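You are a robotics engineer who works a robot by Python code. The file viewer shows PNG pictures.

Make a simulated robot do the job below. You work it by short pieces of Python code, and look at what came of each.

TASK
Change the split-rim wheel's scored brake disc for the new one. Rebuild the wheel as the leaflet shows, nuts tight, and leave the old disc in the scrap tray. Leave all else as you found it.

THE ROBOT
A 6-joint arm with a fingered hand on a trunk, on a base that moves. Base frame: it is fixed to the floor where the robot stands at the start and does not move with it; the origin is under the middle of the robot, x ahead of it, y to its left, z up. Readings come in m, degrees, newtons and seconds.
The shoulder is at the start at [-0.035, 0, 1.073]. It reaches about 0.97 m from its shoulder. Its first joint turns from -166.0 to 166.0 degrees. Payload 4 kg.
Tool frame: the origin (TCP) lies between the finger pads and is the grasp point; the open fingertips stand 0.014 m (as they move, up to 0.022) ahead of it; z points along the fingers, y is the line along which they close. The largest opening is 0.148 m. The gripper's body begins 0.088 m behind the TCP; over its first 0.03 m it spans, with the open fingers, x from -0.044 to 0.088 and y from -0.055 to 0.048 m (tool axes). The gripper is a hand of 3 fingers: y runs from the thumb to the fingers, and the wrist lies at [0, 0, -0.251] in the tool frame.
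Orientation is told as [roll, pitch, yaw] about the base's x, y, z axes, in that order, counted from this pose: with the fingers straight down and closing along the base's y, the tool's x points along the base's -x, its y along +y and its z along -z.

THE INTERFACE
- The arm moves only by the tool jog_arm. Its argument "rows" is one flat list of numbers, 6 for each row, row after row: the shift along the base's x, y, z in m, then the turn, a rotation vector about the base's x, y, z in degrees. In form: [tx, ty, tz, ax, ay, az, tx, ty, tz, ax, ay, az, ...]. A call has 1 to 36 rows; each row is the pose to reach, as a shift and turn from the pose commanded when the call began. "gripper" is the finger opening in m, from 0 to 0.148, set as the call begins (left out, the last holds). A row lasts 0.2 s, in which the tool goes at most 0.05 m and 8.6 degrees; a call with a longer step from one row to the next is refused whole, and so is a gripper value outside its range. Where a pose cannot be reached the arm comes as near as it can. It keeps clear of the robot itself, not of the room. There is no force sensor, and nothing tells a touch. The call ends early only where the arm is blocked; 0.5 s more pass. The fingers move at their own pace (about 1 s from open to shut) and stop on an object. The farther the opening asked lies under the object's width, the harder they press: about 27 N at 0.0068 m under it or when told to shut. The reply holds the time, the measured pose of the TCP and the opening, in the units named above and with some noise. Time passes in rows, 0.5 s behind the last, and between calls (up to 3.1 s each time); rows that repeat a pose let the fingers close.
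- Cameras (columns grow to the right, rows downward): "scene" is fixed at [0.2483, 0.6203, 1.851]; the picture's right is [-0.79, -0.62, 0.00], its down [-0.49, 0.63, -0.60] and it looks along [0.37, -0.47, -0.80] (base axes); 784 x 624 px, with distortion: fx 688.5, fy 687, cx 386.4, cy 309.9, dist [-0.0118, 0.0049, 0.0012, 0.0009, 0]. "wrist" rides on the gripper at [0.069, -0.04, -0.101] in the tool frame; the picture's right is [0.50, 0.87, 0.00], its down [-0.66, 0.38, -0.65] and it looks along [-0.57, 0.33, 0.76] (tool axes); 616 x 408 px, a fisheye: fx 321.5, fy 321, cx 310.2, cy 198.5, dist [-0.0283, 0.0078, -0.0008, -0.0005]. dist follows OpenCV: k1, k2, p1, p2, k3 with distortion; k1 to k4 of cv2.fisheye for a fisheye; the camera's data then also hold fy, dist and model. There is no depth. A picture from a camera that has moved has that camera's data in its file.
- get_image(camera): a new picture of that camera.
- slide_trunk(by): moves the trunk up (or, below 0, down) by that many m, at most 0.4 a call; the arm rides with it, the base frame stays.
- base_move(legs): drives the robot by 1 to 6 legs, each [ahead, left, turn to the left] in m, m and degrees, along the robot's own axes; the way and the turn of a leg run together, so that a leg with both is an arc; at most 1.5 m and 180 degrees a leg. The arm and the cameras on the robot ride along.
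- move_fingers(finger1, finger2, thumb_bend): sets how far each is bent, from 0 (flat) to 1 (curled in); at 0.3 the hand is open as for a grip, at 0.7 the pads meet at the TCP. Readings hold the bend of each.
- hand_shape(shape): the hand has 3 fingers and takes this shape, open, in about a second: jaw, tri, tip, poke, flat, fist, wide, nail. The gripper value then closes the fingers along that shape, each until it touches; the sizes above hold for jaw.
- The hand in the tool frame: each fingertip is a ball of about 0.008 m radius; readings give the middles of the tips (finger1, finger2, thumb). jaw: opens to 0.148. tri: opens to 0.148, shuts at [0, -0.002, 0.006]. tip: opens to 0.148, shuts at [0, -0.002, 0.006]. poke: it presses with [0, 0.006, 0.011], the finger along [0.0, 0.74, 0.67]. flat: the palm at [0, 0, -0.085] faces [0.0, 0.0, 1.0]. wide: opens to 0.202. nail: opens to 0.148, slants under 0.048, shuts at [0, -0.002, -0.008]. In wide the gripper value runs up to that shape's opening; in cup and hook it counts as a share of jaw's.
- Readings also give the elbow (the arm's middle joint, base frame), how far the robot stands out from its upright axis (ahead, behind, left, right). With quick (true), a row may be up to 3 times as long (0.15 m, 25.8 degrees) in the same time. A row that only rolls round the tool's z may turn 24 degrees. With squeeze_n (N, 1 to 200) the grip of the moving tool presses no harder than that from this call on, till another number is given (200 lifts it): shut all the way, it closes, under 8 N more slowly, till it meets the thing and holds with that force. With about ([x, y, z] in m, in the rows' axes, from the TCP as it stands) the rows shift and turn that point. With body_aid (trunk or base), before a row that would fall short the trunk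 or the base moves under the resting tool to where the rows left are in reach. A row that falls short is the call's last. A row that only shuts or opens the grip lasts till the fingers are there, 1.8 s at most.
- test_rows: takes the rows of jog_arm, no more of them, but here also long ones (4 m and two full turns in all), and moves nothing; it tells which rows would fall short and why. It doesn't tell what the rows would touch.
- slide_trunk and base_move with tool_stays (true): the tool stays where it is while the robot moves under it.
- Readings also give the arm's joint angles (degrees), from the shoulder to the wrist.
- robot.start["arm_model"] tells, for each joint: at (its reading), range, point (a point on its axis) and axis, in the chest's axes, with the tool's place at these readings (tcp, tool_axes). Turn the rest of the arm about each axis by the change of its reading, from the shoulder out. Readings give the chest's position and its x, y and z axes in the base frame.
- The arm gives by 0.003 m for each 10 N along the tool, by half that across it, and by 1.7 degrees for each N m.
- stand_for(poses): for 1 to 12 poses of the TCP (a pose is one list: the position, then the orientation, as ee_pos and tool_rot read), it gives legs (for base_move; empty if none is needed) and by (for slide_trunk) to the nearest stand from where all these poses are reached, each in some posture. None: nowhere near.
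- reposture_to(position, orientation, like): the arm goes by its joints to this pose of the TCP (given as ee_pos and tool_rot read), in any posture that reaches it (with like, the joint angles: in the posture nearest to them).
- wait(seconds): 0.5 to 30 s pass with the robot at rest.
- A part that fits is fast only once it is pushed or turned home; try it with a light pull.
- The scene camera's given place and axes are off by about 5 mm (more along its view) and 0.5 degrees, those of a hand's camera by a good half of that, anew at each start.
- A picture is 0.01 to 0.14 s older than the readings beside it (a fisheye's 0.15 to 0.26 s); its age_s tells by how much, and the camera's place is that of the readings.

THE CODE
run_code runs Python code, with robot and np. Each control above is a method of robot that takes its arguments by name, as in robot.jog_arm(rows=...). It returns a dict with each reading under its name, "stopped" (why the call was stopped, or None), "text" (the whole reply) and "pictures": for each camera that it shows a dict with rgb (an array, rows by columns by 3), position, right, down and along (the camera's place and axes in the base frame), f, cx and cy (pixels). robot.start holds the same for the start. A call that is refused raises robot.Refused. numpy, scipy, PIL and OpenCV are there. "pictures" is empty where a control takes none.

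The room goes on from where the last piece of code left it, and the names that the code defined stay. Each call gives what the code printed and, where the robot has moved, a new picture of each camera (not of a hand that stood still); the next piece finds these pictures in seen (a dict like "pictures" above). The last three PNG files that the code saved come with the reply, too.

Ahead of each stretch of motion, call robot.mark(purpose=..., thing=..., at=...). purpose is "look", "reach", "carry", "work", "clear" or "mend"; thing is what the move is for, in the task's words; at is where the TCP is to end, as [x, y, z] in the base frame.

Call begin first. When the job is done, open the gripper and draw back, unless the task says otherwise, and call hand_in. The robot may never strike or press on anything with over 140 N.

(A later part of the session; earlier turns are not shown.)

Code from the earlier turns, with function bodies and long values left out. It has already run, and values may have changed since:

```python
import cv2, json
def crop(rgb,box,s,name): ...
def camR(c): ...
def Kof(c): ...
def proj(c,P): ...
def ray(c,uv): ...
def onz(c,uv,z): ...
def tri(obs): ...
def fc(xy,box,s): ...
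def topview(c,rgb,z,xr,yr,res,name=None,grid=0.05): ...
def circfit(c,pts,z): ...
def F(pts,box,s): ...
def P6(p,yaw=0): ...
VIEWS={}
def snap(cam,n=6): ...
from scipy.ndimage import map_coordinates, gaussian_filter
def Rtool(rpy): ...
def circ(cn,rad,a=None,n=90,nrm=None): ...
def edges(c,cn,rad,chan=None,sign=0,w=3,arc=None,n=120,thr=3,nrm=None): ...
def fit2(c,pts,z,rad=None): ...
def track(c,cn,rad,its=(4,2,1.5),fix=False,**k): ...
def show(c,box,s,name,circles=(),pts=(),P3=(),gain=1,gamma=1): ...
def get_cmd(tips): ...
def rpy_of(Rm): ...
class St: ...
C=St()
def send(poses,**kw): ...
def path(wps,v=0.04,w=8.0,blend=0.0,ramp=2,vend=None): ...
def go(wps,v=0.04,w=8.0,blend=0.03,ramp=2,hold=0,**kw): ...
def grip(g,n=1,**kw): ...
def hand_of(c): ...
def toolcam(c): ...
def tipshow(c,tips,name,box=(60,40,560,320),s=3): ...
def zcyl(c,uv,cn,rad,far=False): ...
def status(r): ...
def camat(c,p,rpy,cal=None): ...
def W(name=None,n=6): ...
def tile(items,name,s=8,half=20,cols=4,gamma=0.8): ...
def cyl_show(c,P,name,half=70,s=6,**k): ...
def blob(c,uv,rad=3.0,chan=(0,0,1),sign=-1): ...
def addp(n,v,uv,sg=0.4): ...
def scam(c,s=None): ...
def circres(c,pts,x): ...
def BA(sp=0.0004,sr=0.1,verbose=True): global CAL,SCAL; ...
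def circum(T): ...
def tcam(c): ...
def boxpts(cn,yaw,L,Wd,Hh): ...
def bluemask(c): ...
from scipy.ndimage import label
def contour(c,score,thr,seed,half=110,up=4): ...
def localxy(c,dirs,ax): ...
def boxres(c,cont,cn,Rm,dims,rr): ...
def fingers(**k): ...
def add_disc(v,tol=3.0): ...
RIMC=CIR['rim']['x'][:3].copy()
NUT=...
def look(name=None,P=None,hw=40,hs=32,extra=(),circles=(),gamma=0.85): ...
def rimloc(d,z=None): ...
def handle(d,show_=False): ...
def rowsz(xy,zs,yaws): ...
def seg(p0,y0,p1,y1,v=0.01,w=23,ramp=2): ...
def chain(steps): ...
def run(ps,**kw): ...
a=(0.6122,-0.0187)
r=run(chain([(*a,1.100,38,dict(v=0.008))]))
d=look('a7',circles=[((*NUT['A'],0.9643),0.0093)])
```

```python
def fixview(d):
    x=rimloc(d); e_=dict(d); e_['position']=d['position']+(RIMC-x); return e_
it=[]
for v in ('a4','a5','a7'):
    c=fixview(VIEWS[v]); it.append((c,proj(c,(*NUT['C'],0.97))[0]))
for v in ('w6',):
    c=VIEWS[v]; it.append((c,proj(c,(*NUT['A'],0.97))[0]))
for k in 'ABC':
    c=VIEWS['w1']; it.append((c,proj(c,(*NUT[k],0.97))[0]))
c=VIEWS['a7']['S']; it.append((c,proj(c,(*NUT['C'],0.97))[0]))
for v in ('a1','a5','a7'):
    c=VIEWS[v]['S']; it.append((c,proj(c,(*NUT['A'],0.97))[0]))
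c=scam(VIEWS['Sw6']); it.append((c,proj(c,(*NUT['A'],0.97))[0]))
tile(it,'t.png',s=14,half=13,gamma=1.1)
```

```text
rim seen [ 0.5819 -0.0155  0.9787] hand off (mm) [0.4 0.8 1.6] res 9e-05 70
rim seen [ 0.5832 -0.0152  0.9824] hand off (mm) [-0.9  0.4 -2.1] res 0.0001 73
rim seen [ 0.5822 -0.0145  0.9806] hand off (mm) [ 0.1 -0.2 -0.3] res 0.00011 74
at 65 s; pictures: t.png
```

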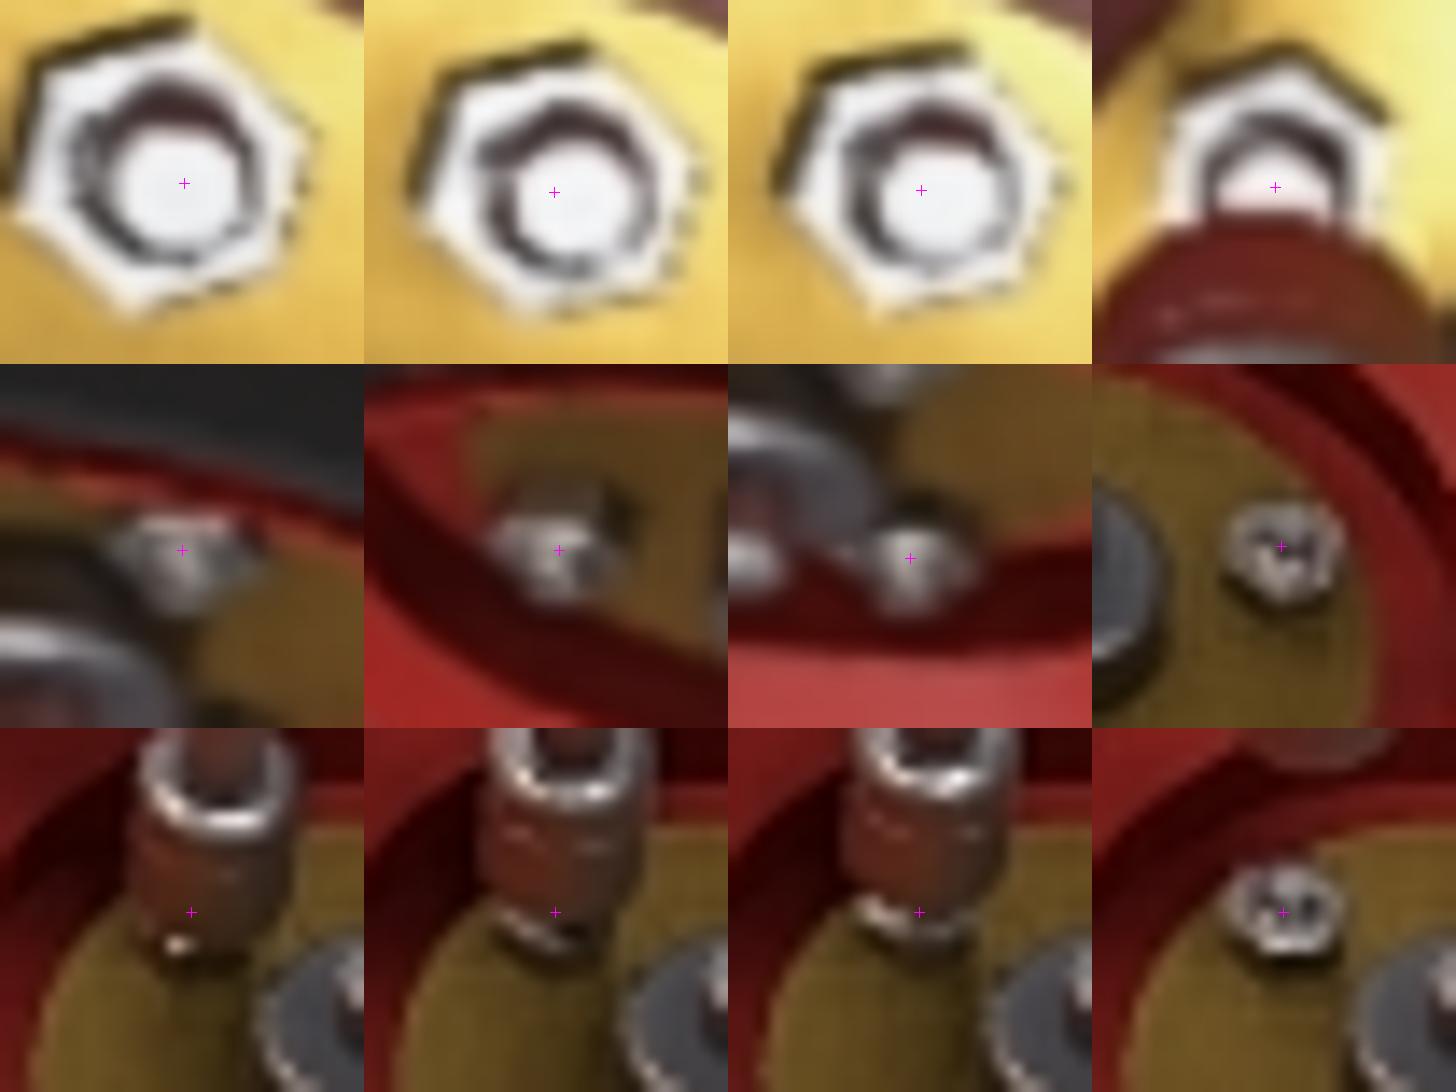

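```python
r=run(chain([(*a,1.100,-263),(*a,1.082,-263,dict(v=0.007))]))
assert C.hp[2]-C.p[2]<0.003
r=run(chain([(*a,1.082,38),(*a,1.102,38,dict(v=0.008))]))
d=look('a8',circles=[((*NUT['A'],0.9643),0.0093)]); handle(d)
```

```text
t 69.2 cmd [ 0.6122 -0.0187  1.082 ] [   0.    0. -263.] | cam err mm [-0.2  1.2 -0.4] deg [ 0.04 -0.17  0.46] rd [0.5 0.6 0.3] | w 0.0159 [0.63, 0.62, 0.7] j7 143.3 
t 73.3 cmd [ 0.6122 -0.0187  1.102 ] [ 0.  0. 38.] | cam err mm [ 1.3  1.  -0.1] deg [-0.01 -0.11  0.31] rd [-0.3 -0.5  0.7] | w 0.0158 [0.63, 0.62, 0.7] j7 -157.3 
handle: angle -2.5 centre mm [2.9 1.5] len 102.4
at 73 s; pictures: scene, wrist, look.png
```

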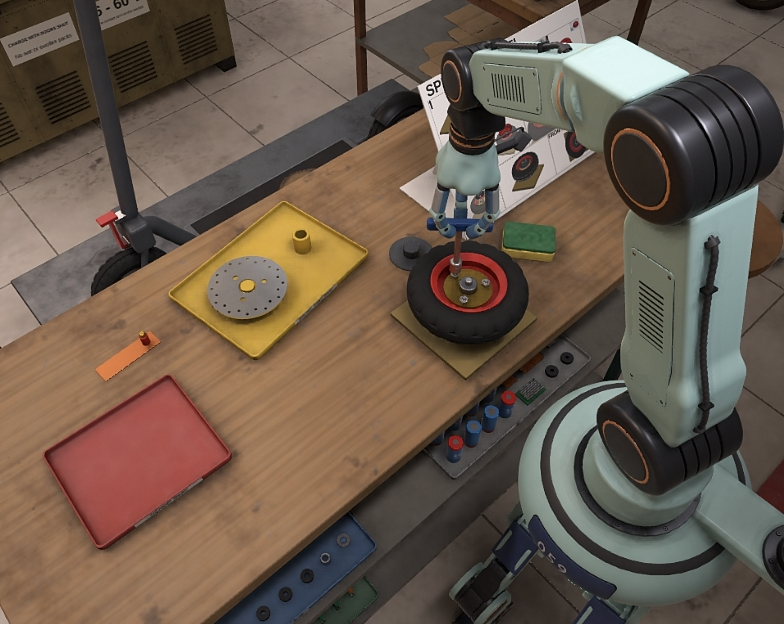

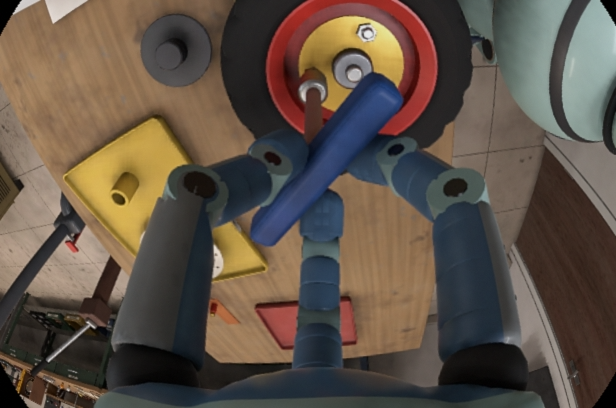

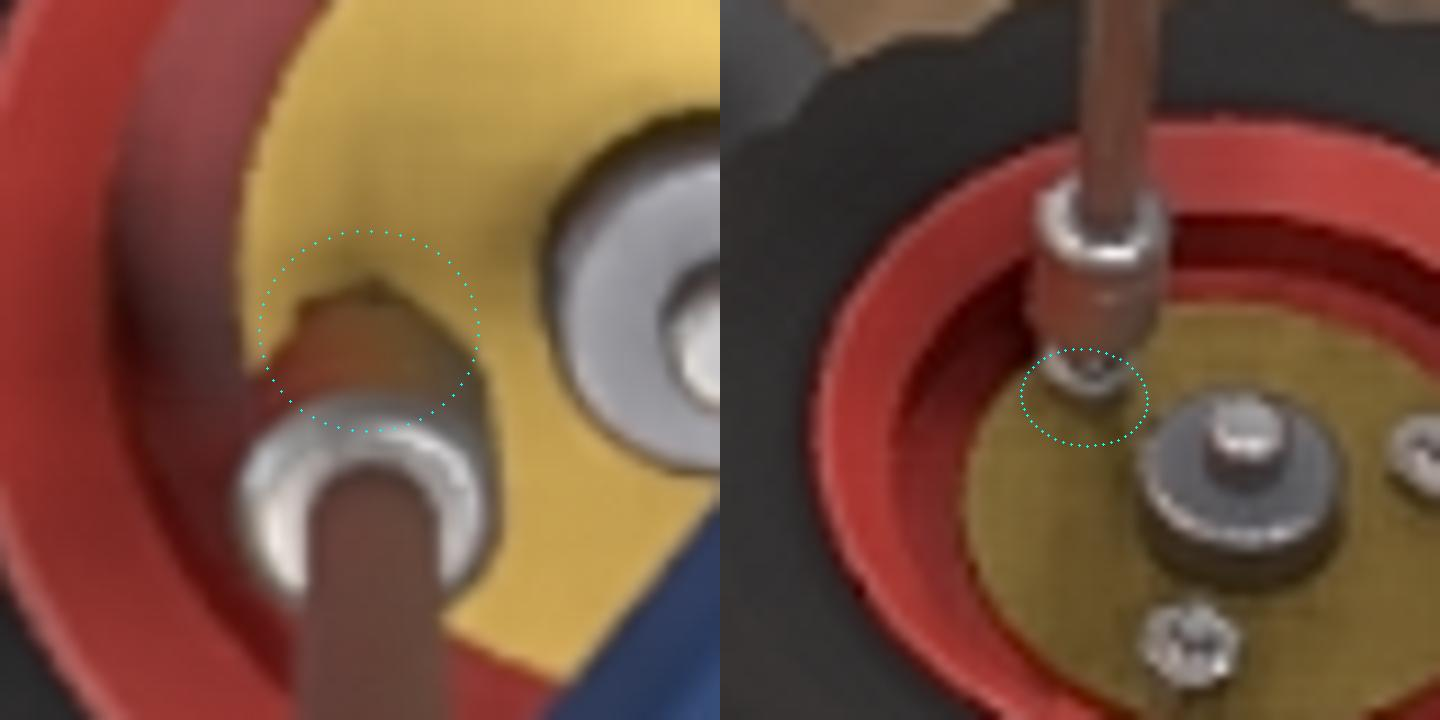

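```python
d=W('a8b',8); d['S']=scam(snap('scene',12))
it=[]
for v in ('a1','a5','a7','a8b'):
    c=VIEWS[v]['S']; it.append((c,proj(c,(*NUT['A'],0.97))[0]))
for v in ('a5','a7','a8','a8b'):
    c=fixview(VIEWS[v]); it.append((c,proj(c,(*NUT['A'],0.97))[0]))
tile(it,'t.png',s=14,half=13,gamma=0.8)
```

```text
rim seen [ 0.5832 -0.0152  0.9824] hand off (mm) [-0.9  0.4 -2.1] res 0.0001 73
rim seen [ 0.5822 -0.0145  0.9806] hand off (mm) [ 0.1 -0.2 -0.3] res 0.00011 74
rim seen [ 0.5824 -0.014   0.9827] hand off (mm) [-0.1 -0.7 -2.4] res 8e-05 76
rim seen [ 0.5824 -0.014   0.9827] hand off (mm) [-0.1 -0.7 -2.4] res 9e-05 76
at 73 s; pictures: t.png
```

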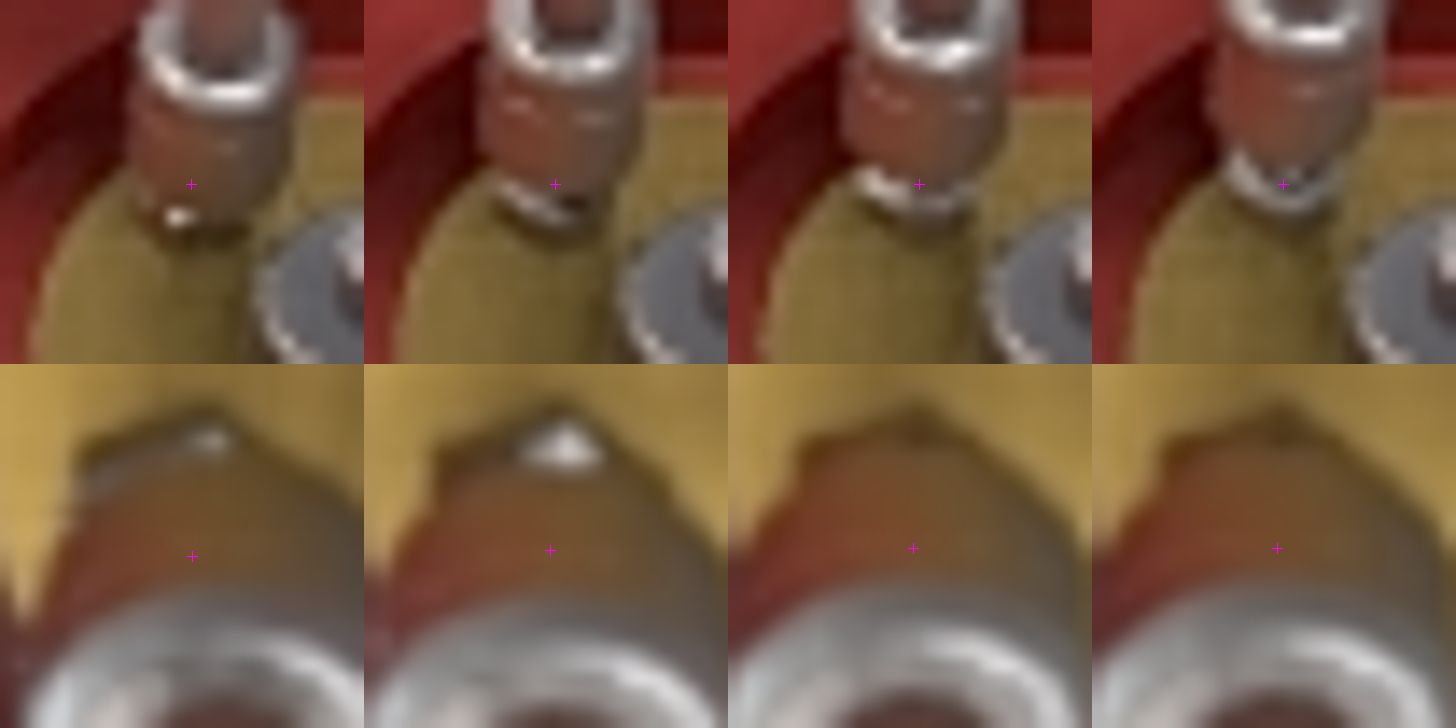

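```python
r=run(chain([(*a,1.102,-263),(*a,1.083,-263,dict(v=0.007))]))
assert C.hp[2]-C.p[2]<0.003
r=run(chain([(*a,1.083,38),(*a,1.112,38,dict(v=0.009)),(*a,1.112,38)]))
d=look('a9',circles=[((*NUT['A'],0.9643),0.0093)]); handle(d)
it=[]
for v in ('a5','a7','a8b','a9'):
    c=VIEWS[v]['S']; it.append((c,proj(c,(*NUT['A'],0.97))[0]))
for v in ('a5','a7','a8','a9'):
    c=fixview(VIEWS[v]); it.append((c,proj(c,(*NUT['A'],0.97))[0]))
tile(it,'t.png',s=14,half=13,gamma=0.8)
```

```text
t 77.4 cmd [ 0.6122 -0.0187  1.083 ] [   0.    0. -263.] | cam err mm [0.5 0.6 0.5] deg [-0.02 -0.17  0.43] rd [ 0.9 -0.2  0.2] | w 0.0155 [0.63, 0.62, 0.7] j7 143.3 
t 81.7 cmd [ 0.6122 -0.0187  1.112 ] [ 0.  0. 38.] | cam err mm [ 1.4  1.4 -0.4] deg [ 0.    0.07 -0.05] rd [-0.7 -0.4  0.3] | w 0.0155 [0.63, 0.62, 0.7] j7 -156.7 
handle: angle -2.2 centre mm [2.6 1.4] len 102.0
rim seen [ 0.5832 -0.0152  0.9824] hand off (mm) [-0.9  0.4 -2.1] res 0.0001 73
rim seen [ 0.5822 -0.0145  0.9806] hand off (mm) [ 0.1 -0.2 -0.3] res 0.00011 74
rim seen [ 0.5824 -0.014   0.9827] hand off (mm) [-0.1 -0.7 -2.4] res 8e-05 76
rim seen [ 0.5826 -0.0144  0.9833] hand off (mm) [-0.3 -0.3 -3. ] res 9e-05 78
at 82 s; pictures: scene, wrist, look.png, t.png
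```

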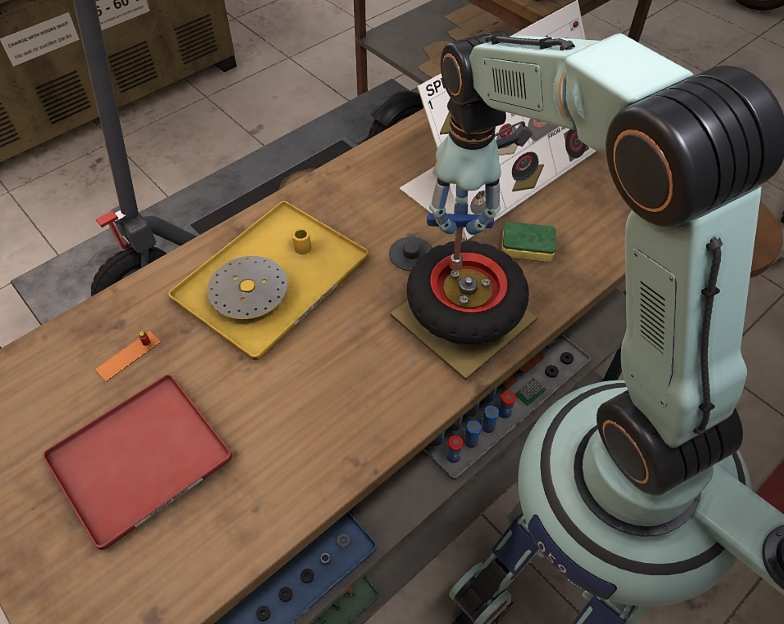

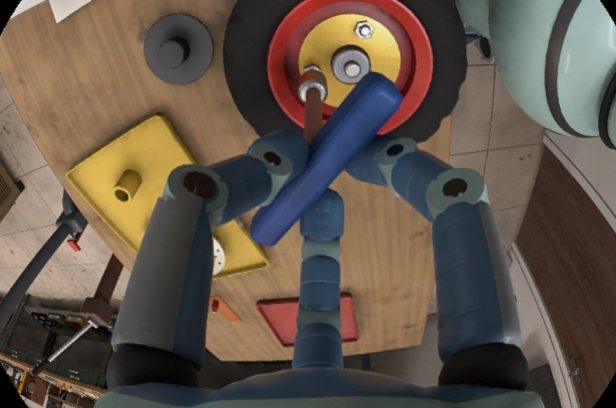

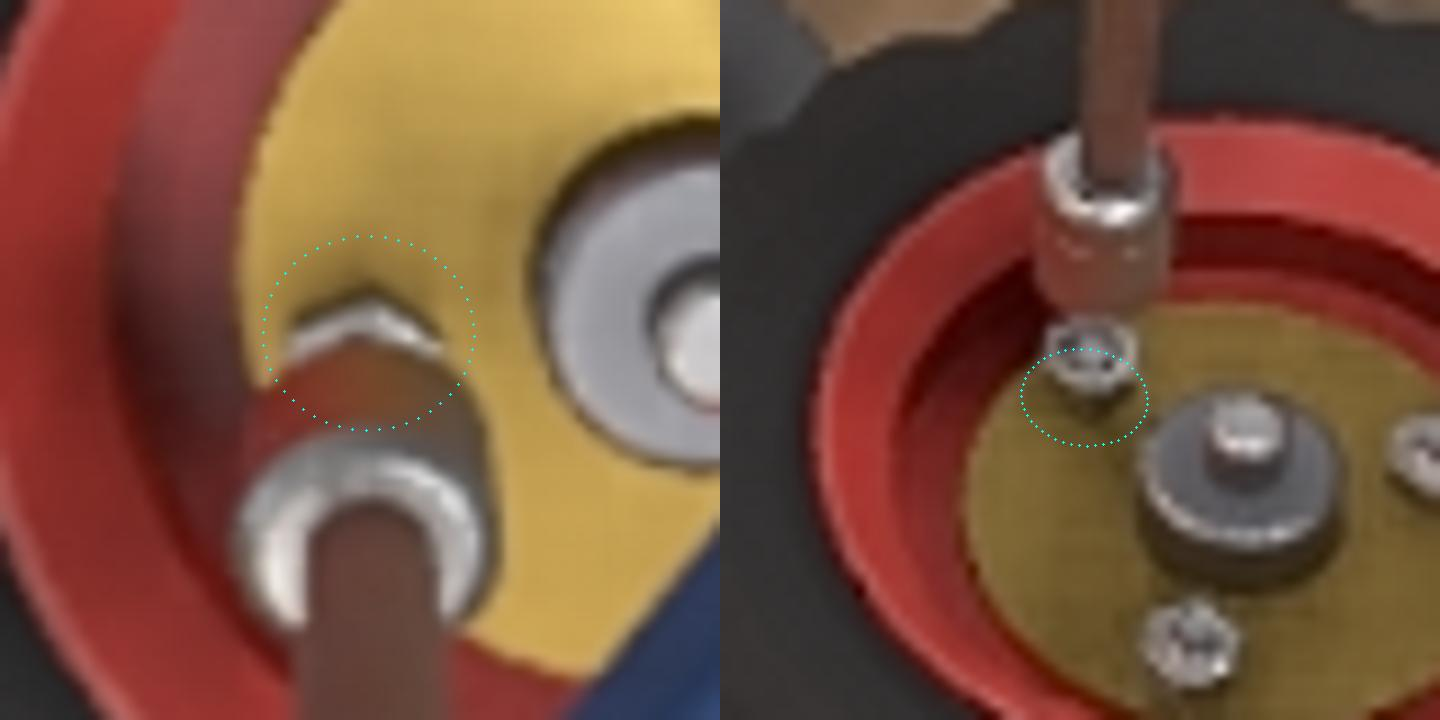

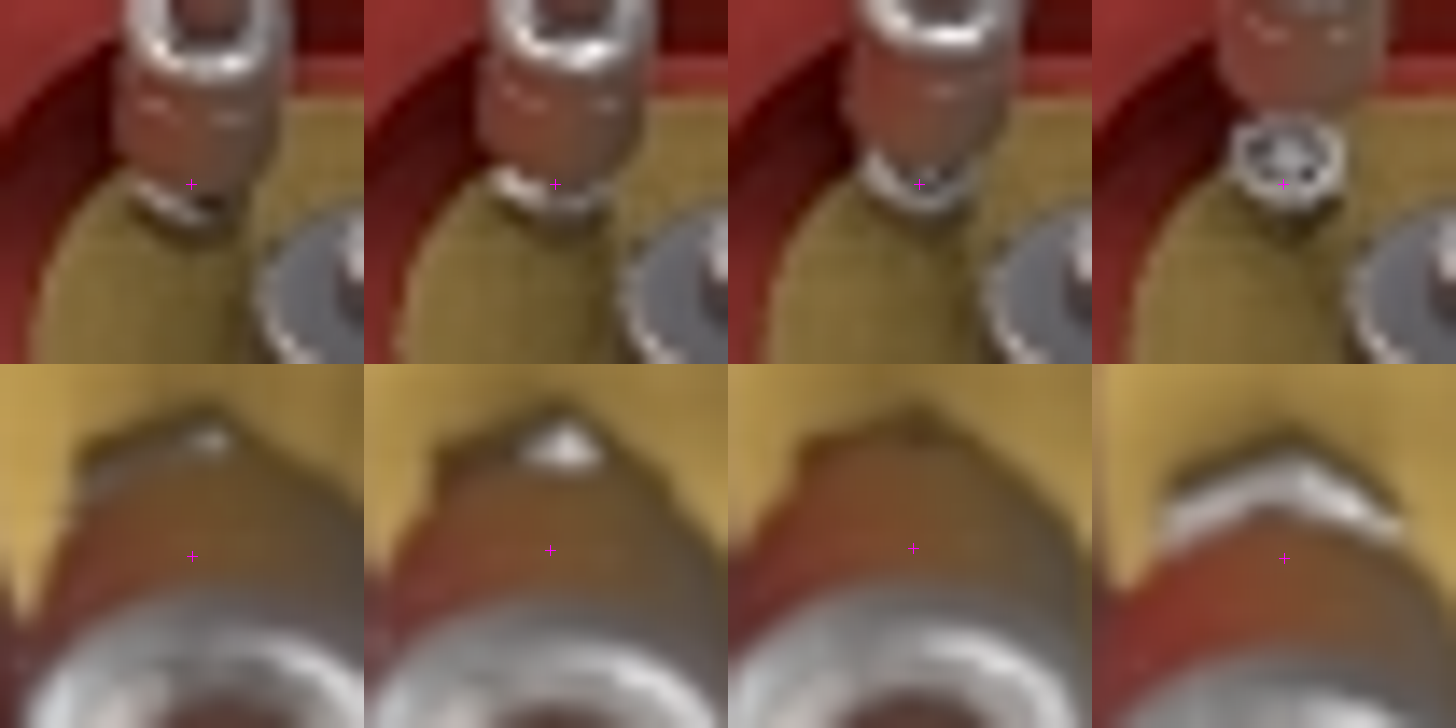

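```python
r=run(chain([(*a,1.100,-263),(*a,1.084,-263,dict(v=0.007))]))
assert C.hp[2]-C.p[2]<0.003
r=run(chain([(*a,1.084,38),(*a,1.112,38,dict(v=0.009))]))
d=look('a10',circles=[((*NUT['A'],0.9643),0.0093)]); handle(d)
it=[]
for v in ('a9','a10'):
    c=VIEWS[v]['S']; it.append((c,proj(c,(*NUT['A'],0.97))[0]))
for v in ('a9','a10'):
    c=VIEWS[v]; it.append((c,proj(c,(*NUT['A'],0.97))[0]))
tile(it,'t.png',s=14,half=13,gamma=0.8)
```

```text
t 85.9 cmd [ 0.6122 -0.0187  1.084 ] [   0.    0. -263.] | cam err mm [ 0.5  0.4 -1.1] deg [0.29 0.19 0.31] rd [ 0.2 -0.2 -0.1] | w 0.0154 [0.63, 0.62, 0.7] j7 144.0 
t 90.1 cmd [ 0.6122 -0.0187  1.112 ] [ 0.  0. 38.] | cam err mm [ 0.6  1.2 -1. ] deg [-0.08 -0.05 -0.1 ] rd [ 0.7  0.8 -0.3] | w 0.015 [0.63, 0.62, 0.7] j7 -156.6 
handle: angle -2.0 centre mm [2.6 1.3] len 102.0
at 90 s; pictures: scene, wrist, look.png, t.png
```

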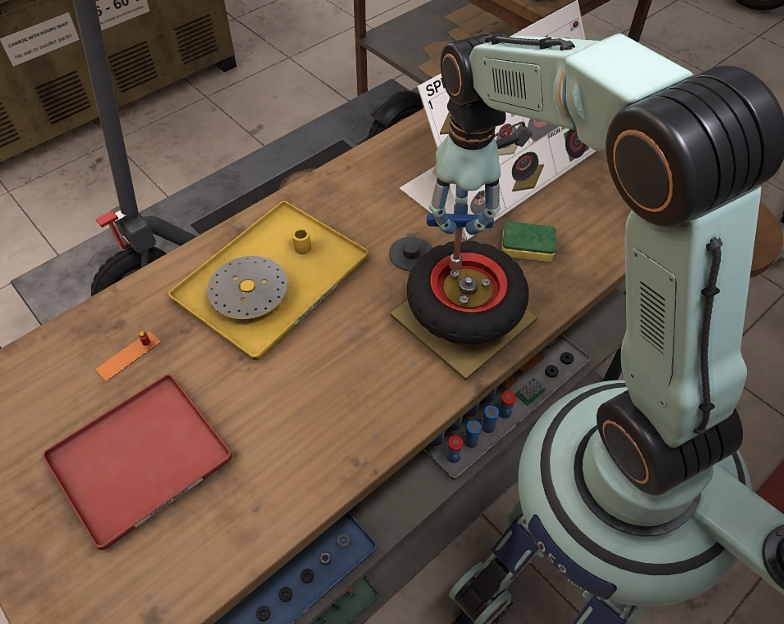

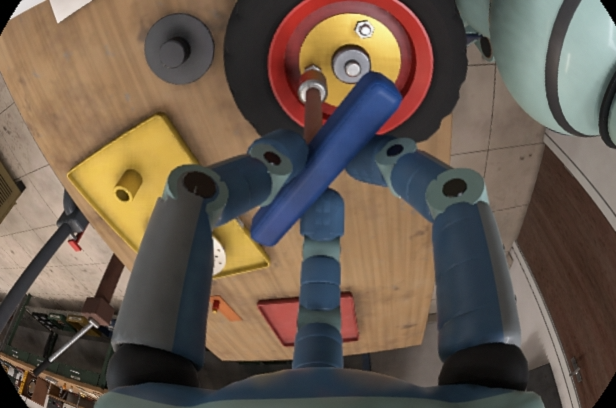

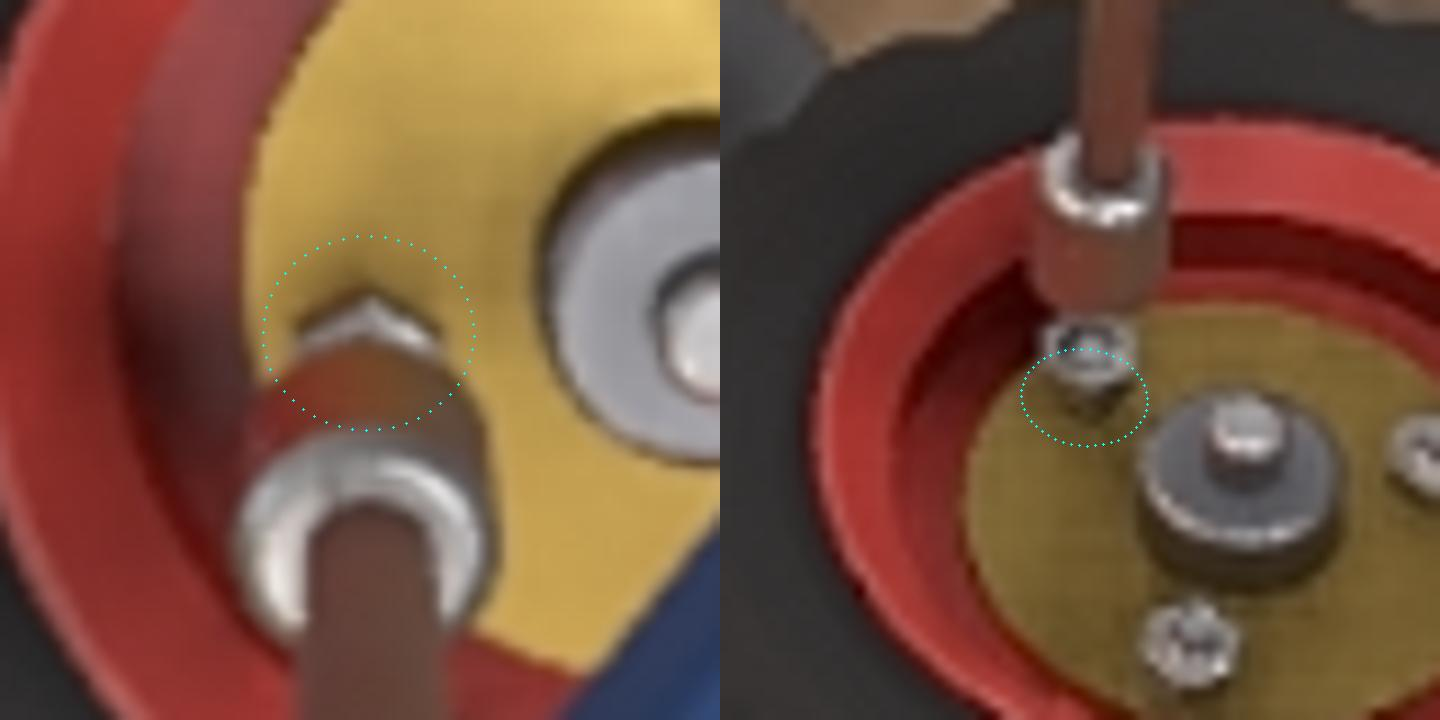

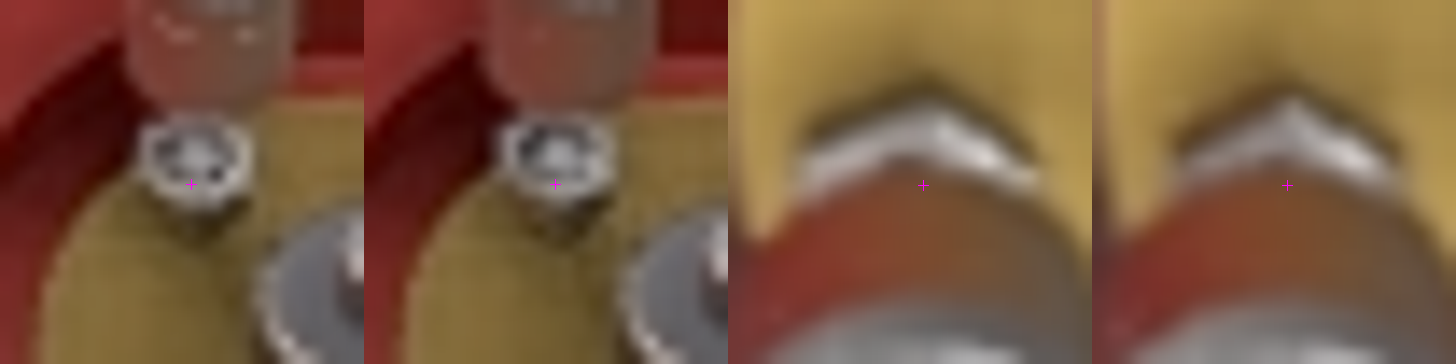

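```python
r=run(chain([(*a,1.100,-263),(*a,1.085,-263,dict(v=0.007))]))
assert C.hp[2]-C.p[2]<0.003
r=run(chain([(*a,1.085,38),(*a,1.112,38,dict(v=0.009))]))
d=look('a11',circles=[((*NUT['A'],0.9643),0.0093)]); handle(d)
it=[]
for v in ('a9','a10','a11'):
    c=VIEWS[v]['S']; it.append((c,proj(c,(*NUT['A'],0.97))[0]))
tile(it,'t.png',s=18,half=13,gamma=0.8,cols=3)
```

```text
t 94.5 cmd [ 0.6122 -0.0187  1.085 ] [   0.    0. -263.] | cam err mm [-0.2  1.2  0.5] deg [ 0.03 -0.29 -0.07] rd [-0.8 -0.1  0.3] | w 0.015 [0.63, 0.62, 0.7] j7 143.7 
t 98.6 cmd [ 0.6122 -0.0187  1.112 ] [ 0.  0. 38.] | cam err mm [0.8 0.6 1.3] deg [ 0.07 -0.09  0.02] rd [-0.7 -0.8  1.4] | w 0.0149 [0.63, 0.62, 0.7] j7 -156.8 
handle: angle -1.8 centre mm [2.4 1.2] len 102.0
at 99 s; pictures: scene, wrist, look.png, t.png
```

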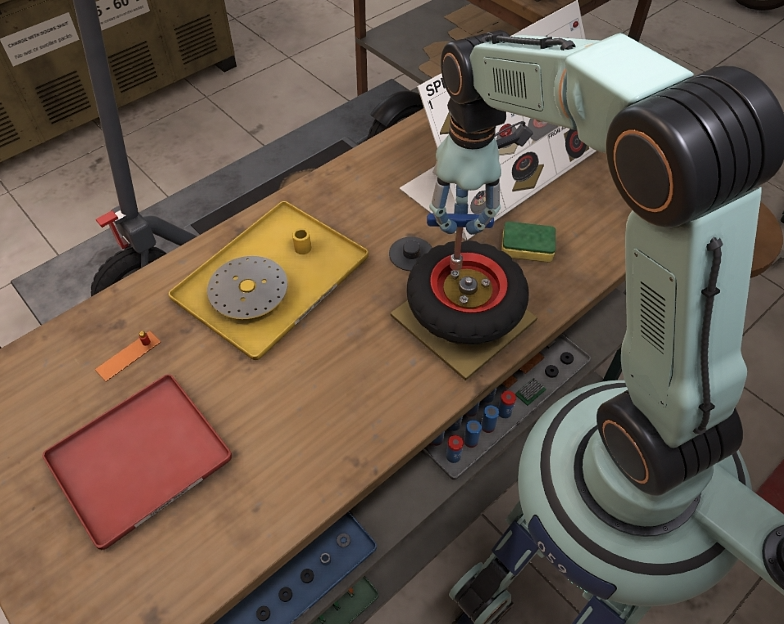

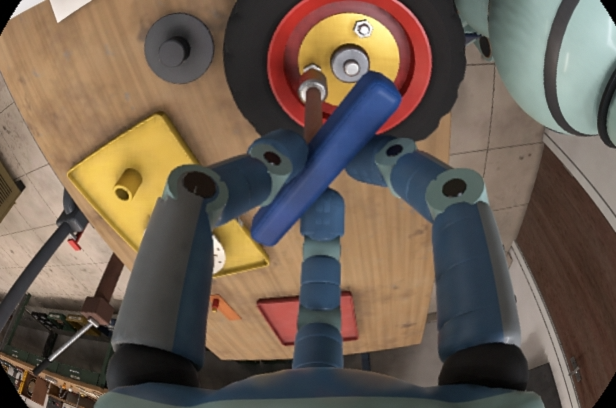

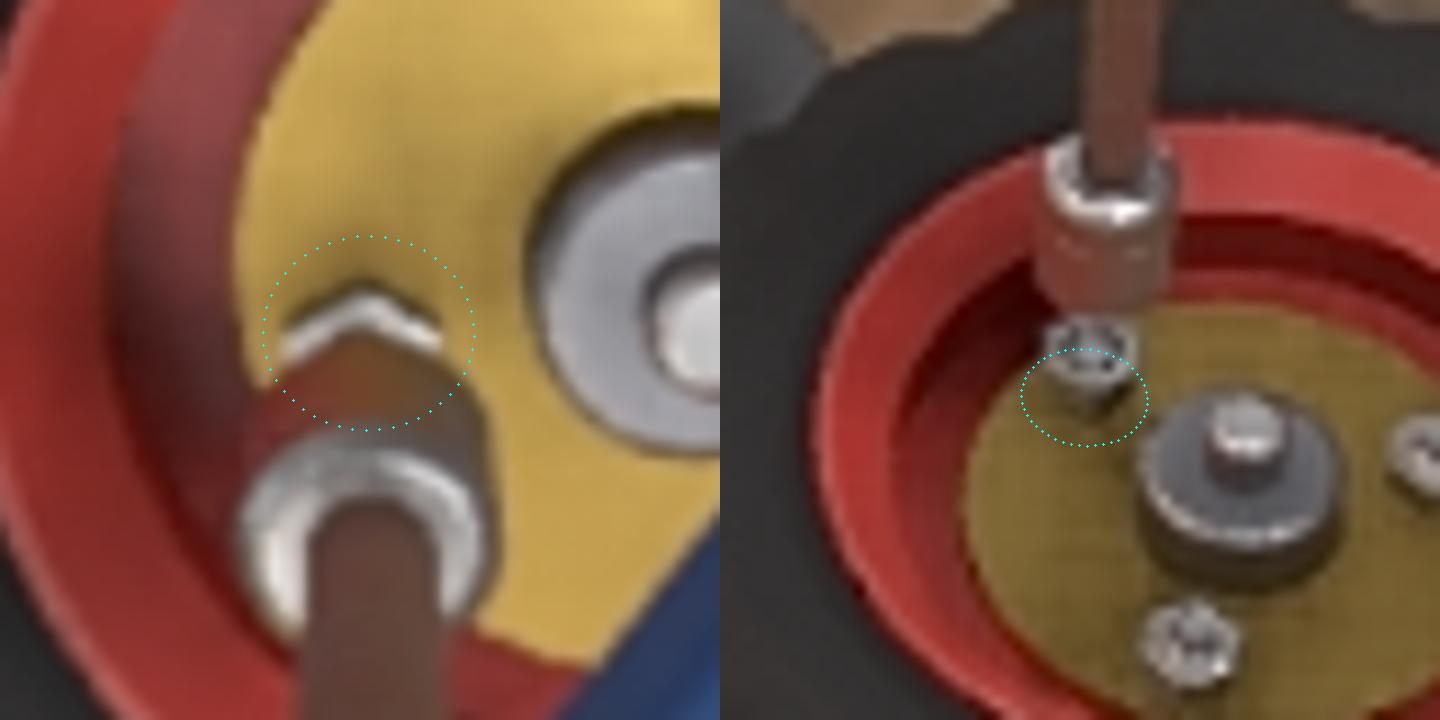

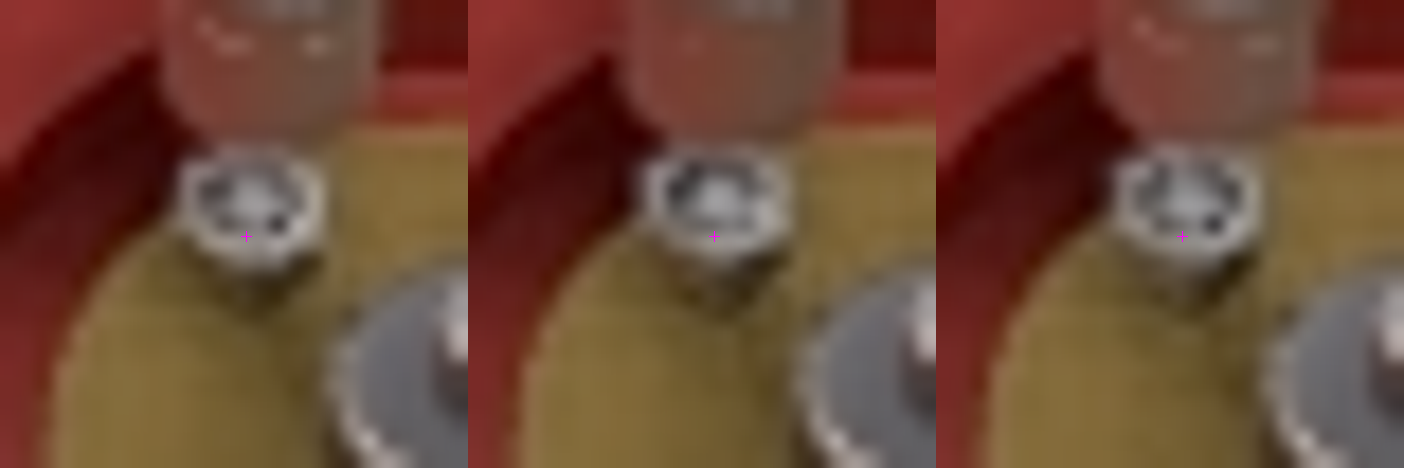

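```python
def nutc(c,k,z=0.974,rad=7.5):
    im=c['rgb'].astype(float); g=im[...,2]   # steel is the only thing with much blue here
    u=proj(c,(*NUT[k],z))[0]; x0,y0=np.int32(np.round(u)); h=10
    p=cv2.resize(g[y0-h:y0+h+1,x0-h:x0+h+1],None,fx=8,fy=8,interpolation=cv2.INTER_CUBIC)
    m=(p>85).astype(np.uint8); L,n=label(m); Y,Xx=np.mgrid[:p.shape[0],:p.shape[1]]
    ins=np.hypot(Y/8-h-.5,Xx/8-h-.5)<rad-1.2; m=m*ins
    hull=cv2.convexHull(np.c_[np.nonzero(m)[::-1]].astype(np.int32)); M=cv2.moments(hull)
    uv=np.array([M['m10']/M['m00'],M['m01']/M['m00']]); uv=(uv+.5)/8-.5+[x0-h,y0-h]
    zs=np.arange(0.96,0.99,0.0001); e_=np.linalg.norm(proj(c,np.c_[zs*0+NUT[k][0],zs*0+NUT[k][1],zs])-uv,axis=1)
    return uv.round(2),round(zs[np.argmin(e_)],4),round(e_.min(),2),round(M['m00']/64,1)
print(nutc(scam(VIEWS['Sw6']),'A',0.97))
for v in ('a9','a10','a11'): print(v,nutc(VIEWS[v]['S'],'A'),nutc(VIEWS[v]['S'],'B',0.97),nutc(VIEWS[v]['S'],'C',0.97))
# hex headings of B and C
c=VIEWS['a11']
def hexfit(c,cn,z,af=0.013,sr=0.0015):
    im=c['rgb'].astype(float); g=im[...,2]
    best=[]
    for dx in np.arange(-sr,sr+1e-6,0.0003):
      for dy in np.arange(-sr,sr+1e-6,0.0003):
        a_=np.radians(np.arange(0,360,3.)); 
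        o=[]
        for rr in (0.0062,0.0066,0.007,0.0074):
            u=proj(c,circ((cn[0]+dx,cn[1]+dy,z),rr,a_)); o.append(map_coordinates(g,[u[:,1],u[:,0]],order=1))
        o=np.mean(o,0); F6=(o*np.exp(6j*a_)).mean(); F1=(o*np.exp(1j*a_)).mean()
        best.append((abs(F1),dx,dy,np.degrees(np.angle(F6))/6%60,abs(F6)))
    best.sort(); return np.round(best[0],4)
print('C',hexfit(c,NUT['C'],0.970),hexfit(VIEWS['a7'],NUT['C'],0.970))
it=[(c,proj(c,(*NUT['C'],0.97))[0])]+[(VIEWS[v]['S'],proj(VIEWS[v]['S'],(*NUT[k],0.97))[0]) for v,k in (('a11','B'),('a11','C'))]
tile(it,'t.png',s=18,half=13,gamma=0.8,cols=3)
```

```text
(array([454.32, 274.44]), np.float64(0.9706), np.float64(0.09), 39.0)
a9 (array([454.71, 273.13]), np.float64(0.974), np.float64(0.32), 35.1) (array([463.47, 298.74]), np.float64(0.9698), np.float64(0.15), 44.4) (array([485.38, 281.64]), np.float64(0.97), np.float64(0.36), 39.4)
a10 (array([454.52, 272.84]), np.float64(0.9747), np.float64(0.09), 32.9) (array([463.42, 298.75]), np.float64(0.9698), np.float64(0.19), 44.7) (array([485.39, 281.63]), np.float64(0.97), np.float64(0.36), 38.5)
a11 (array([454.66, 272.77]), np.float64(0.9749), np.float64(0.22), 37.3) (array([463.46, 298.75]), np.float64(0.9698), np.float64(0.16), 44.8) (array([485.3 , 281.65]), np.float64(0.9699), np.float64(0.28), 37.6)
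C [ 2.1194 -0.0003 -0.     52.1647  9.6196] [ 1.0852 -0.0009  0.0003 50.3929 10.7051]
at 99 s; pictures: t.png
```

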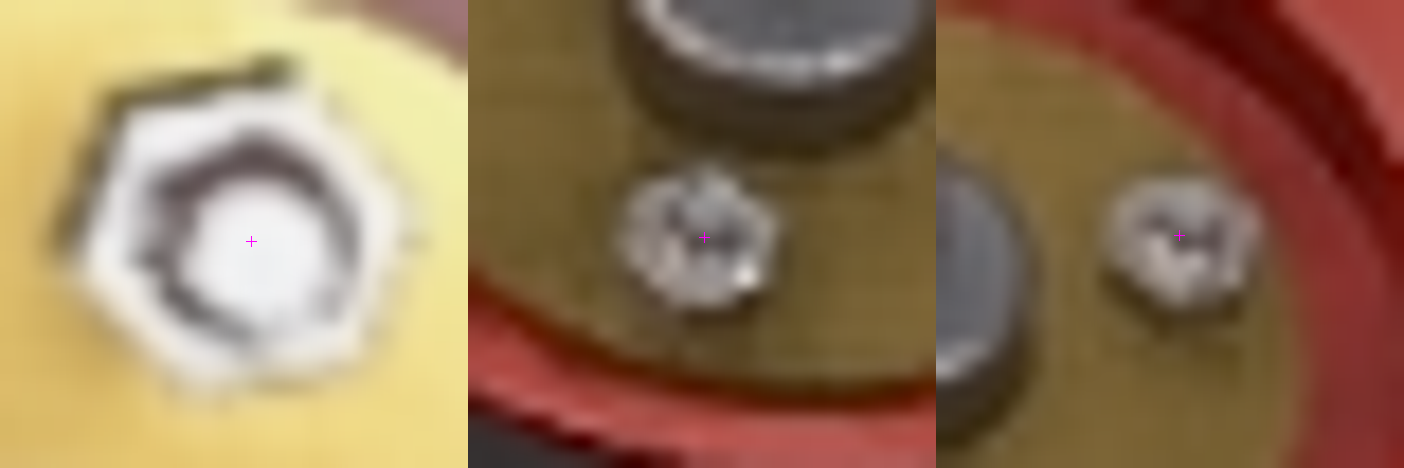

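```python
b=tuple(NUT['B']+[0.0002,0.0003])
robot.mark(purpose='work',thing='second wheel nut',at=[float(b[0]),float(b[1]),1.081])
ps=chain([(*b,1.112,-276)])
try:
    r=run(ps+seg((*b,1.112),-276,(*b,1.0805),-276,v=0.009))
except robot.Refused as ex: print('refused',ex)
d=look('b1',circles=[((*NUT['B'],0.9643),0.0093)]); handle(d)
```

```text
refused row 2 steps farther than a row can; nothing moved
handle: angle -1.9 centre mm [2.4 1.2] len 102.0
at 99 s; pictures: scene, wrist, look.png
```

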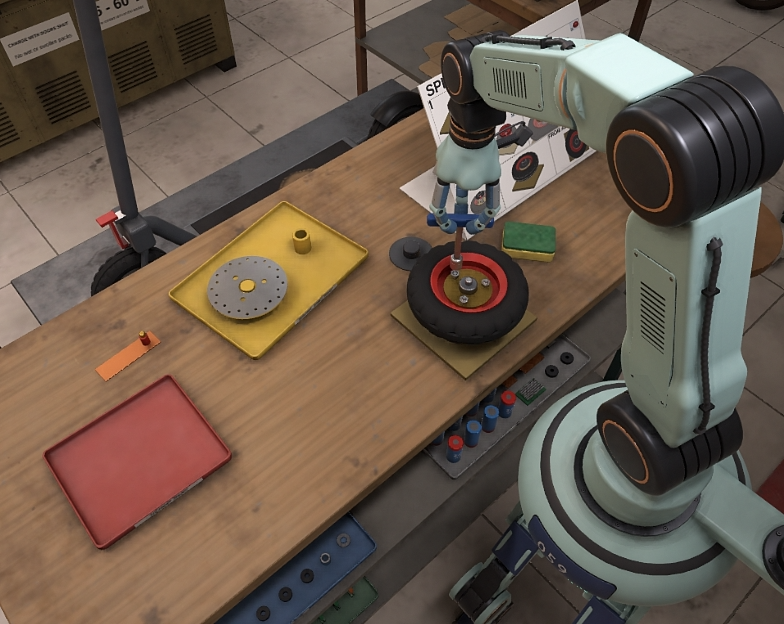

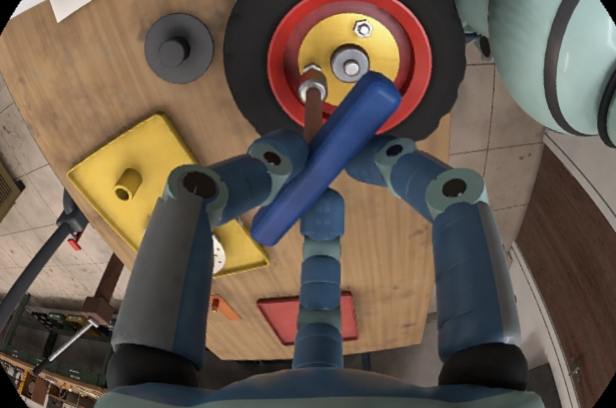

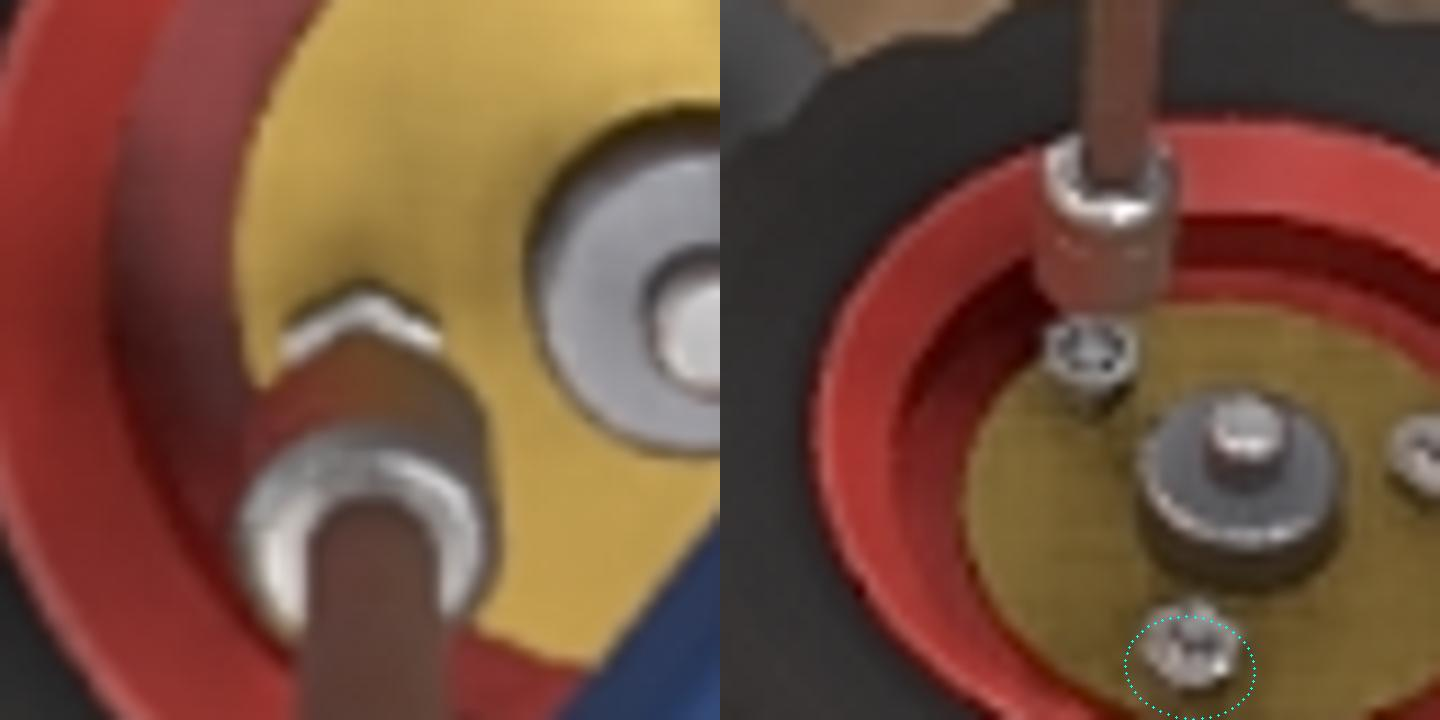

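```python
r=run(chain([(*b,1.112,10,dict(v=0.02,w=8,ramp=0)),(*b,1.112,-276),(*b,1.0805,-276,dict(v=0.009))]))
d=look('b1',circles=[((*NUT['B'],0.9643),0.0093)]); handle(d)
```

```text
t 103.4 cmd [0.5713 0.0134 1.0805] [   0.    0. -276.] | cam err mm [0.8 0.8 1.1] deg [-0.12 -0.09  0.38] rd [-0.3 -1.3  1.4] | w 0.0153 [0.63, 0.63, 0.7] j7 158.1 
handle: angle -1.6 centre mm [3.  1.1] len 102.4
at 103 s; pictures: scene, wrist, look.png
```

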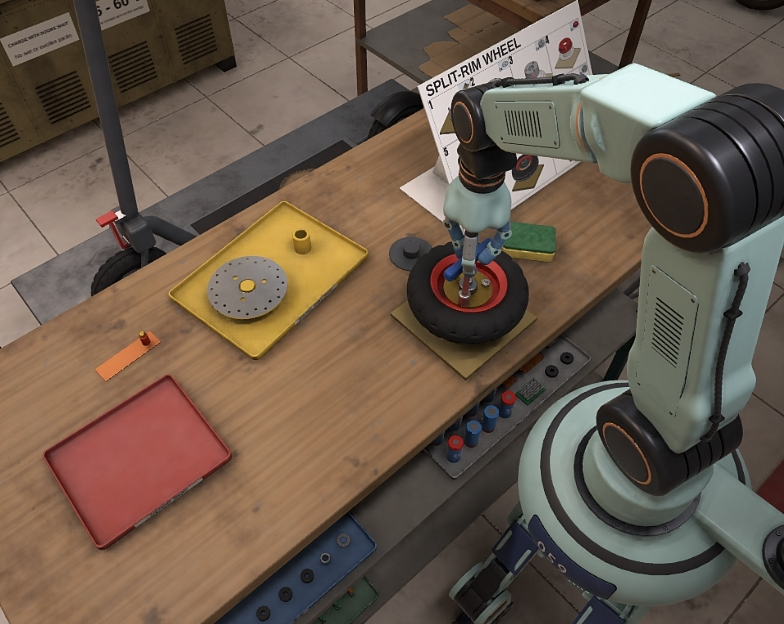

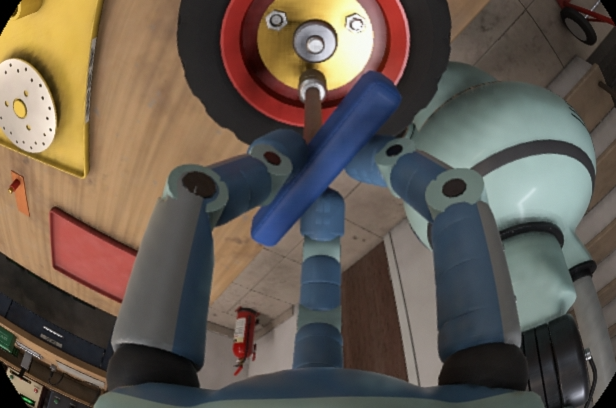

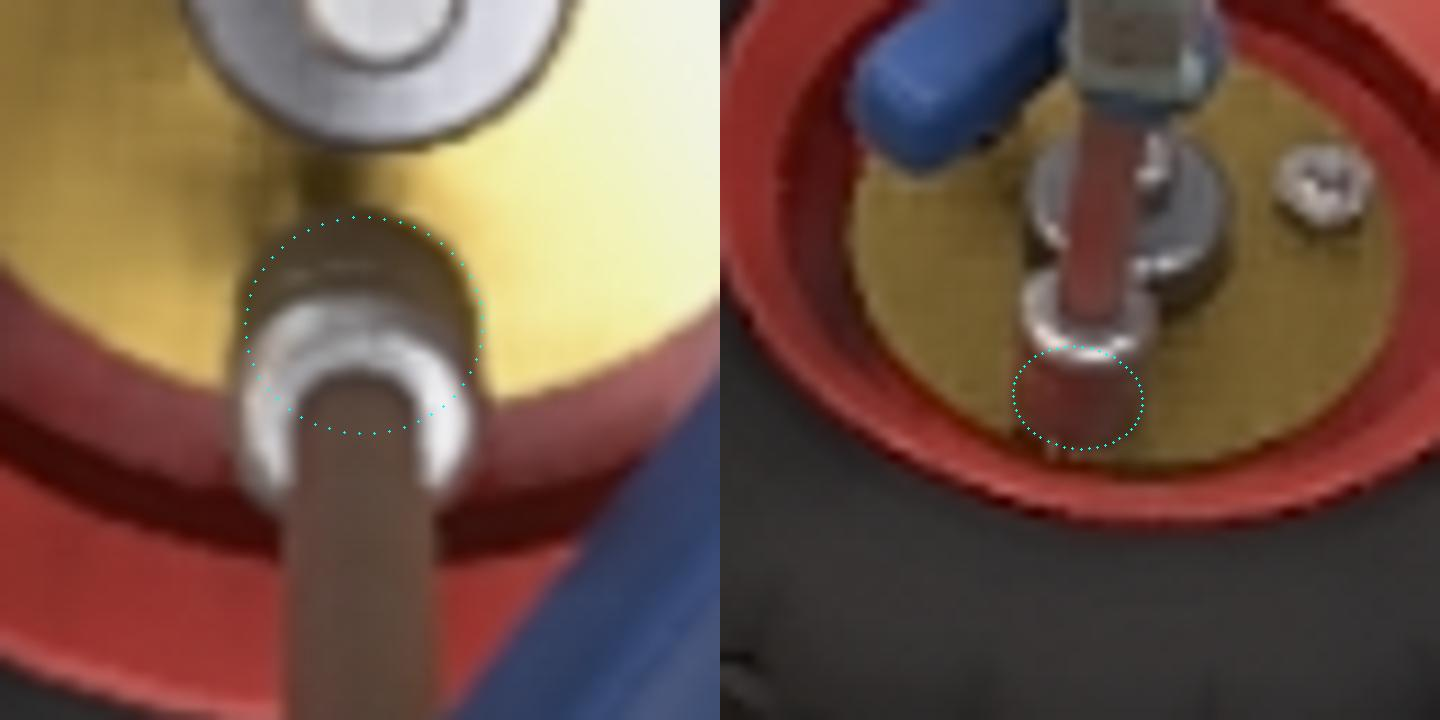

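```python
print(C.r['fingertips'])
r=run(chain([(*b,1.0805,-240,dict(w=9,ramp=0))])); print(r['fingertips']); d=W(); h=handle(d)
assert h>-25
r=run(chain([(*b,1.081,44),(*b,1.097,44,dict(v=0.008))])); print(r['fingertips']); d=W(); h=handle(d)
```

```text
[[0.0122, 0.0153, 0.0081], [-0.0153, 0.0144, 0.0094], [-0.0003, -0.0118, 0.0083]]
t 104.6 cmd [0.5713 0.0134 1.0805] [   0.    0. -240.] | cam err mm [1.  0.2 1.1] deg [-0.05 -0.17 -0.25] rd [ 0.2 -1.6  1.4] | w 0.0159 [0.64, 0.62, 0.7] j7 122.4 
[[0.0107, 0.0164, 0.0071], [-0.016, 0.012, 0.0092], [-0.0003, -0.0118, 0.0083]]
handle: angle -10.5 centre mm [4.3 1.3] len 101.8
t 108.3 cmd [0.5713 0.0134 1.097 ] [ 0.  0. 44.] | cam err mm [0.8 1.5 1. ] deg [ 0.19 -0.18  0.15] rd [ 0.6 -0.6  1.3] | w 0.015 [0.64, 0.62, 0.7] j7 -161.8 
[[0.0119, 0.0162, 0.0077], [-0.0162, 0.013, 0.0091], [-0.0003, -0.0118, 0.0083]]
handle: angle -4.3 centre mm [2.9 1.3] len 102.3
at 108 s; pictures: scene, wrist
```

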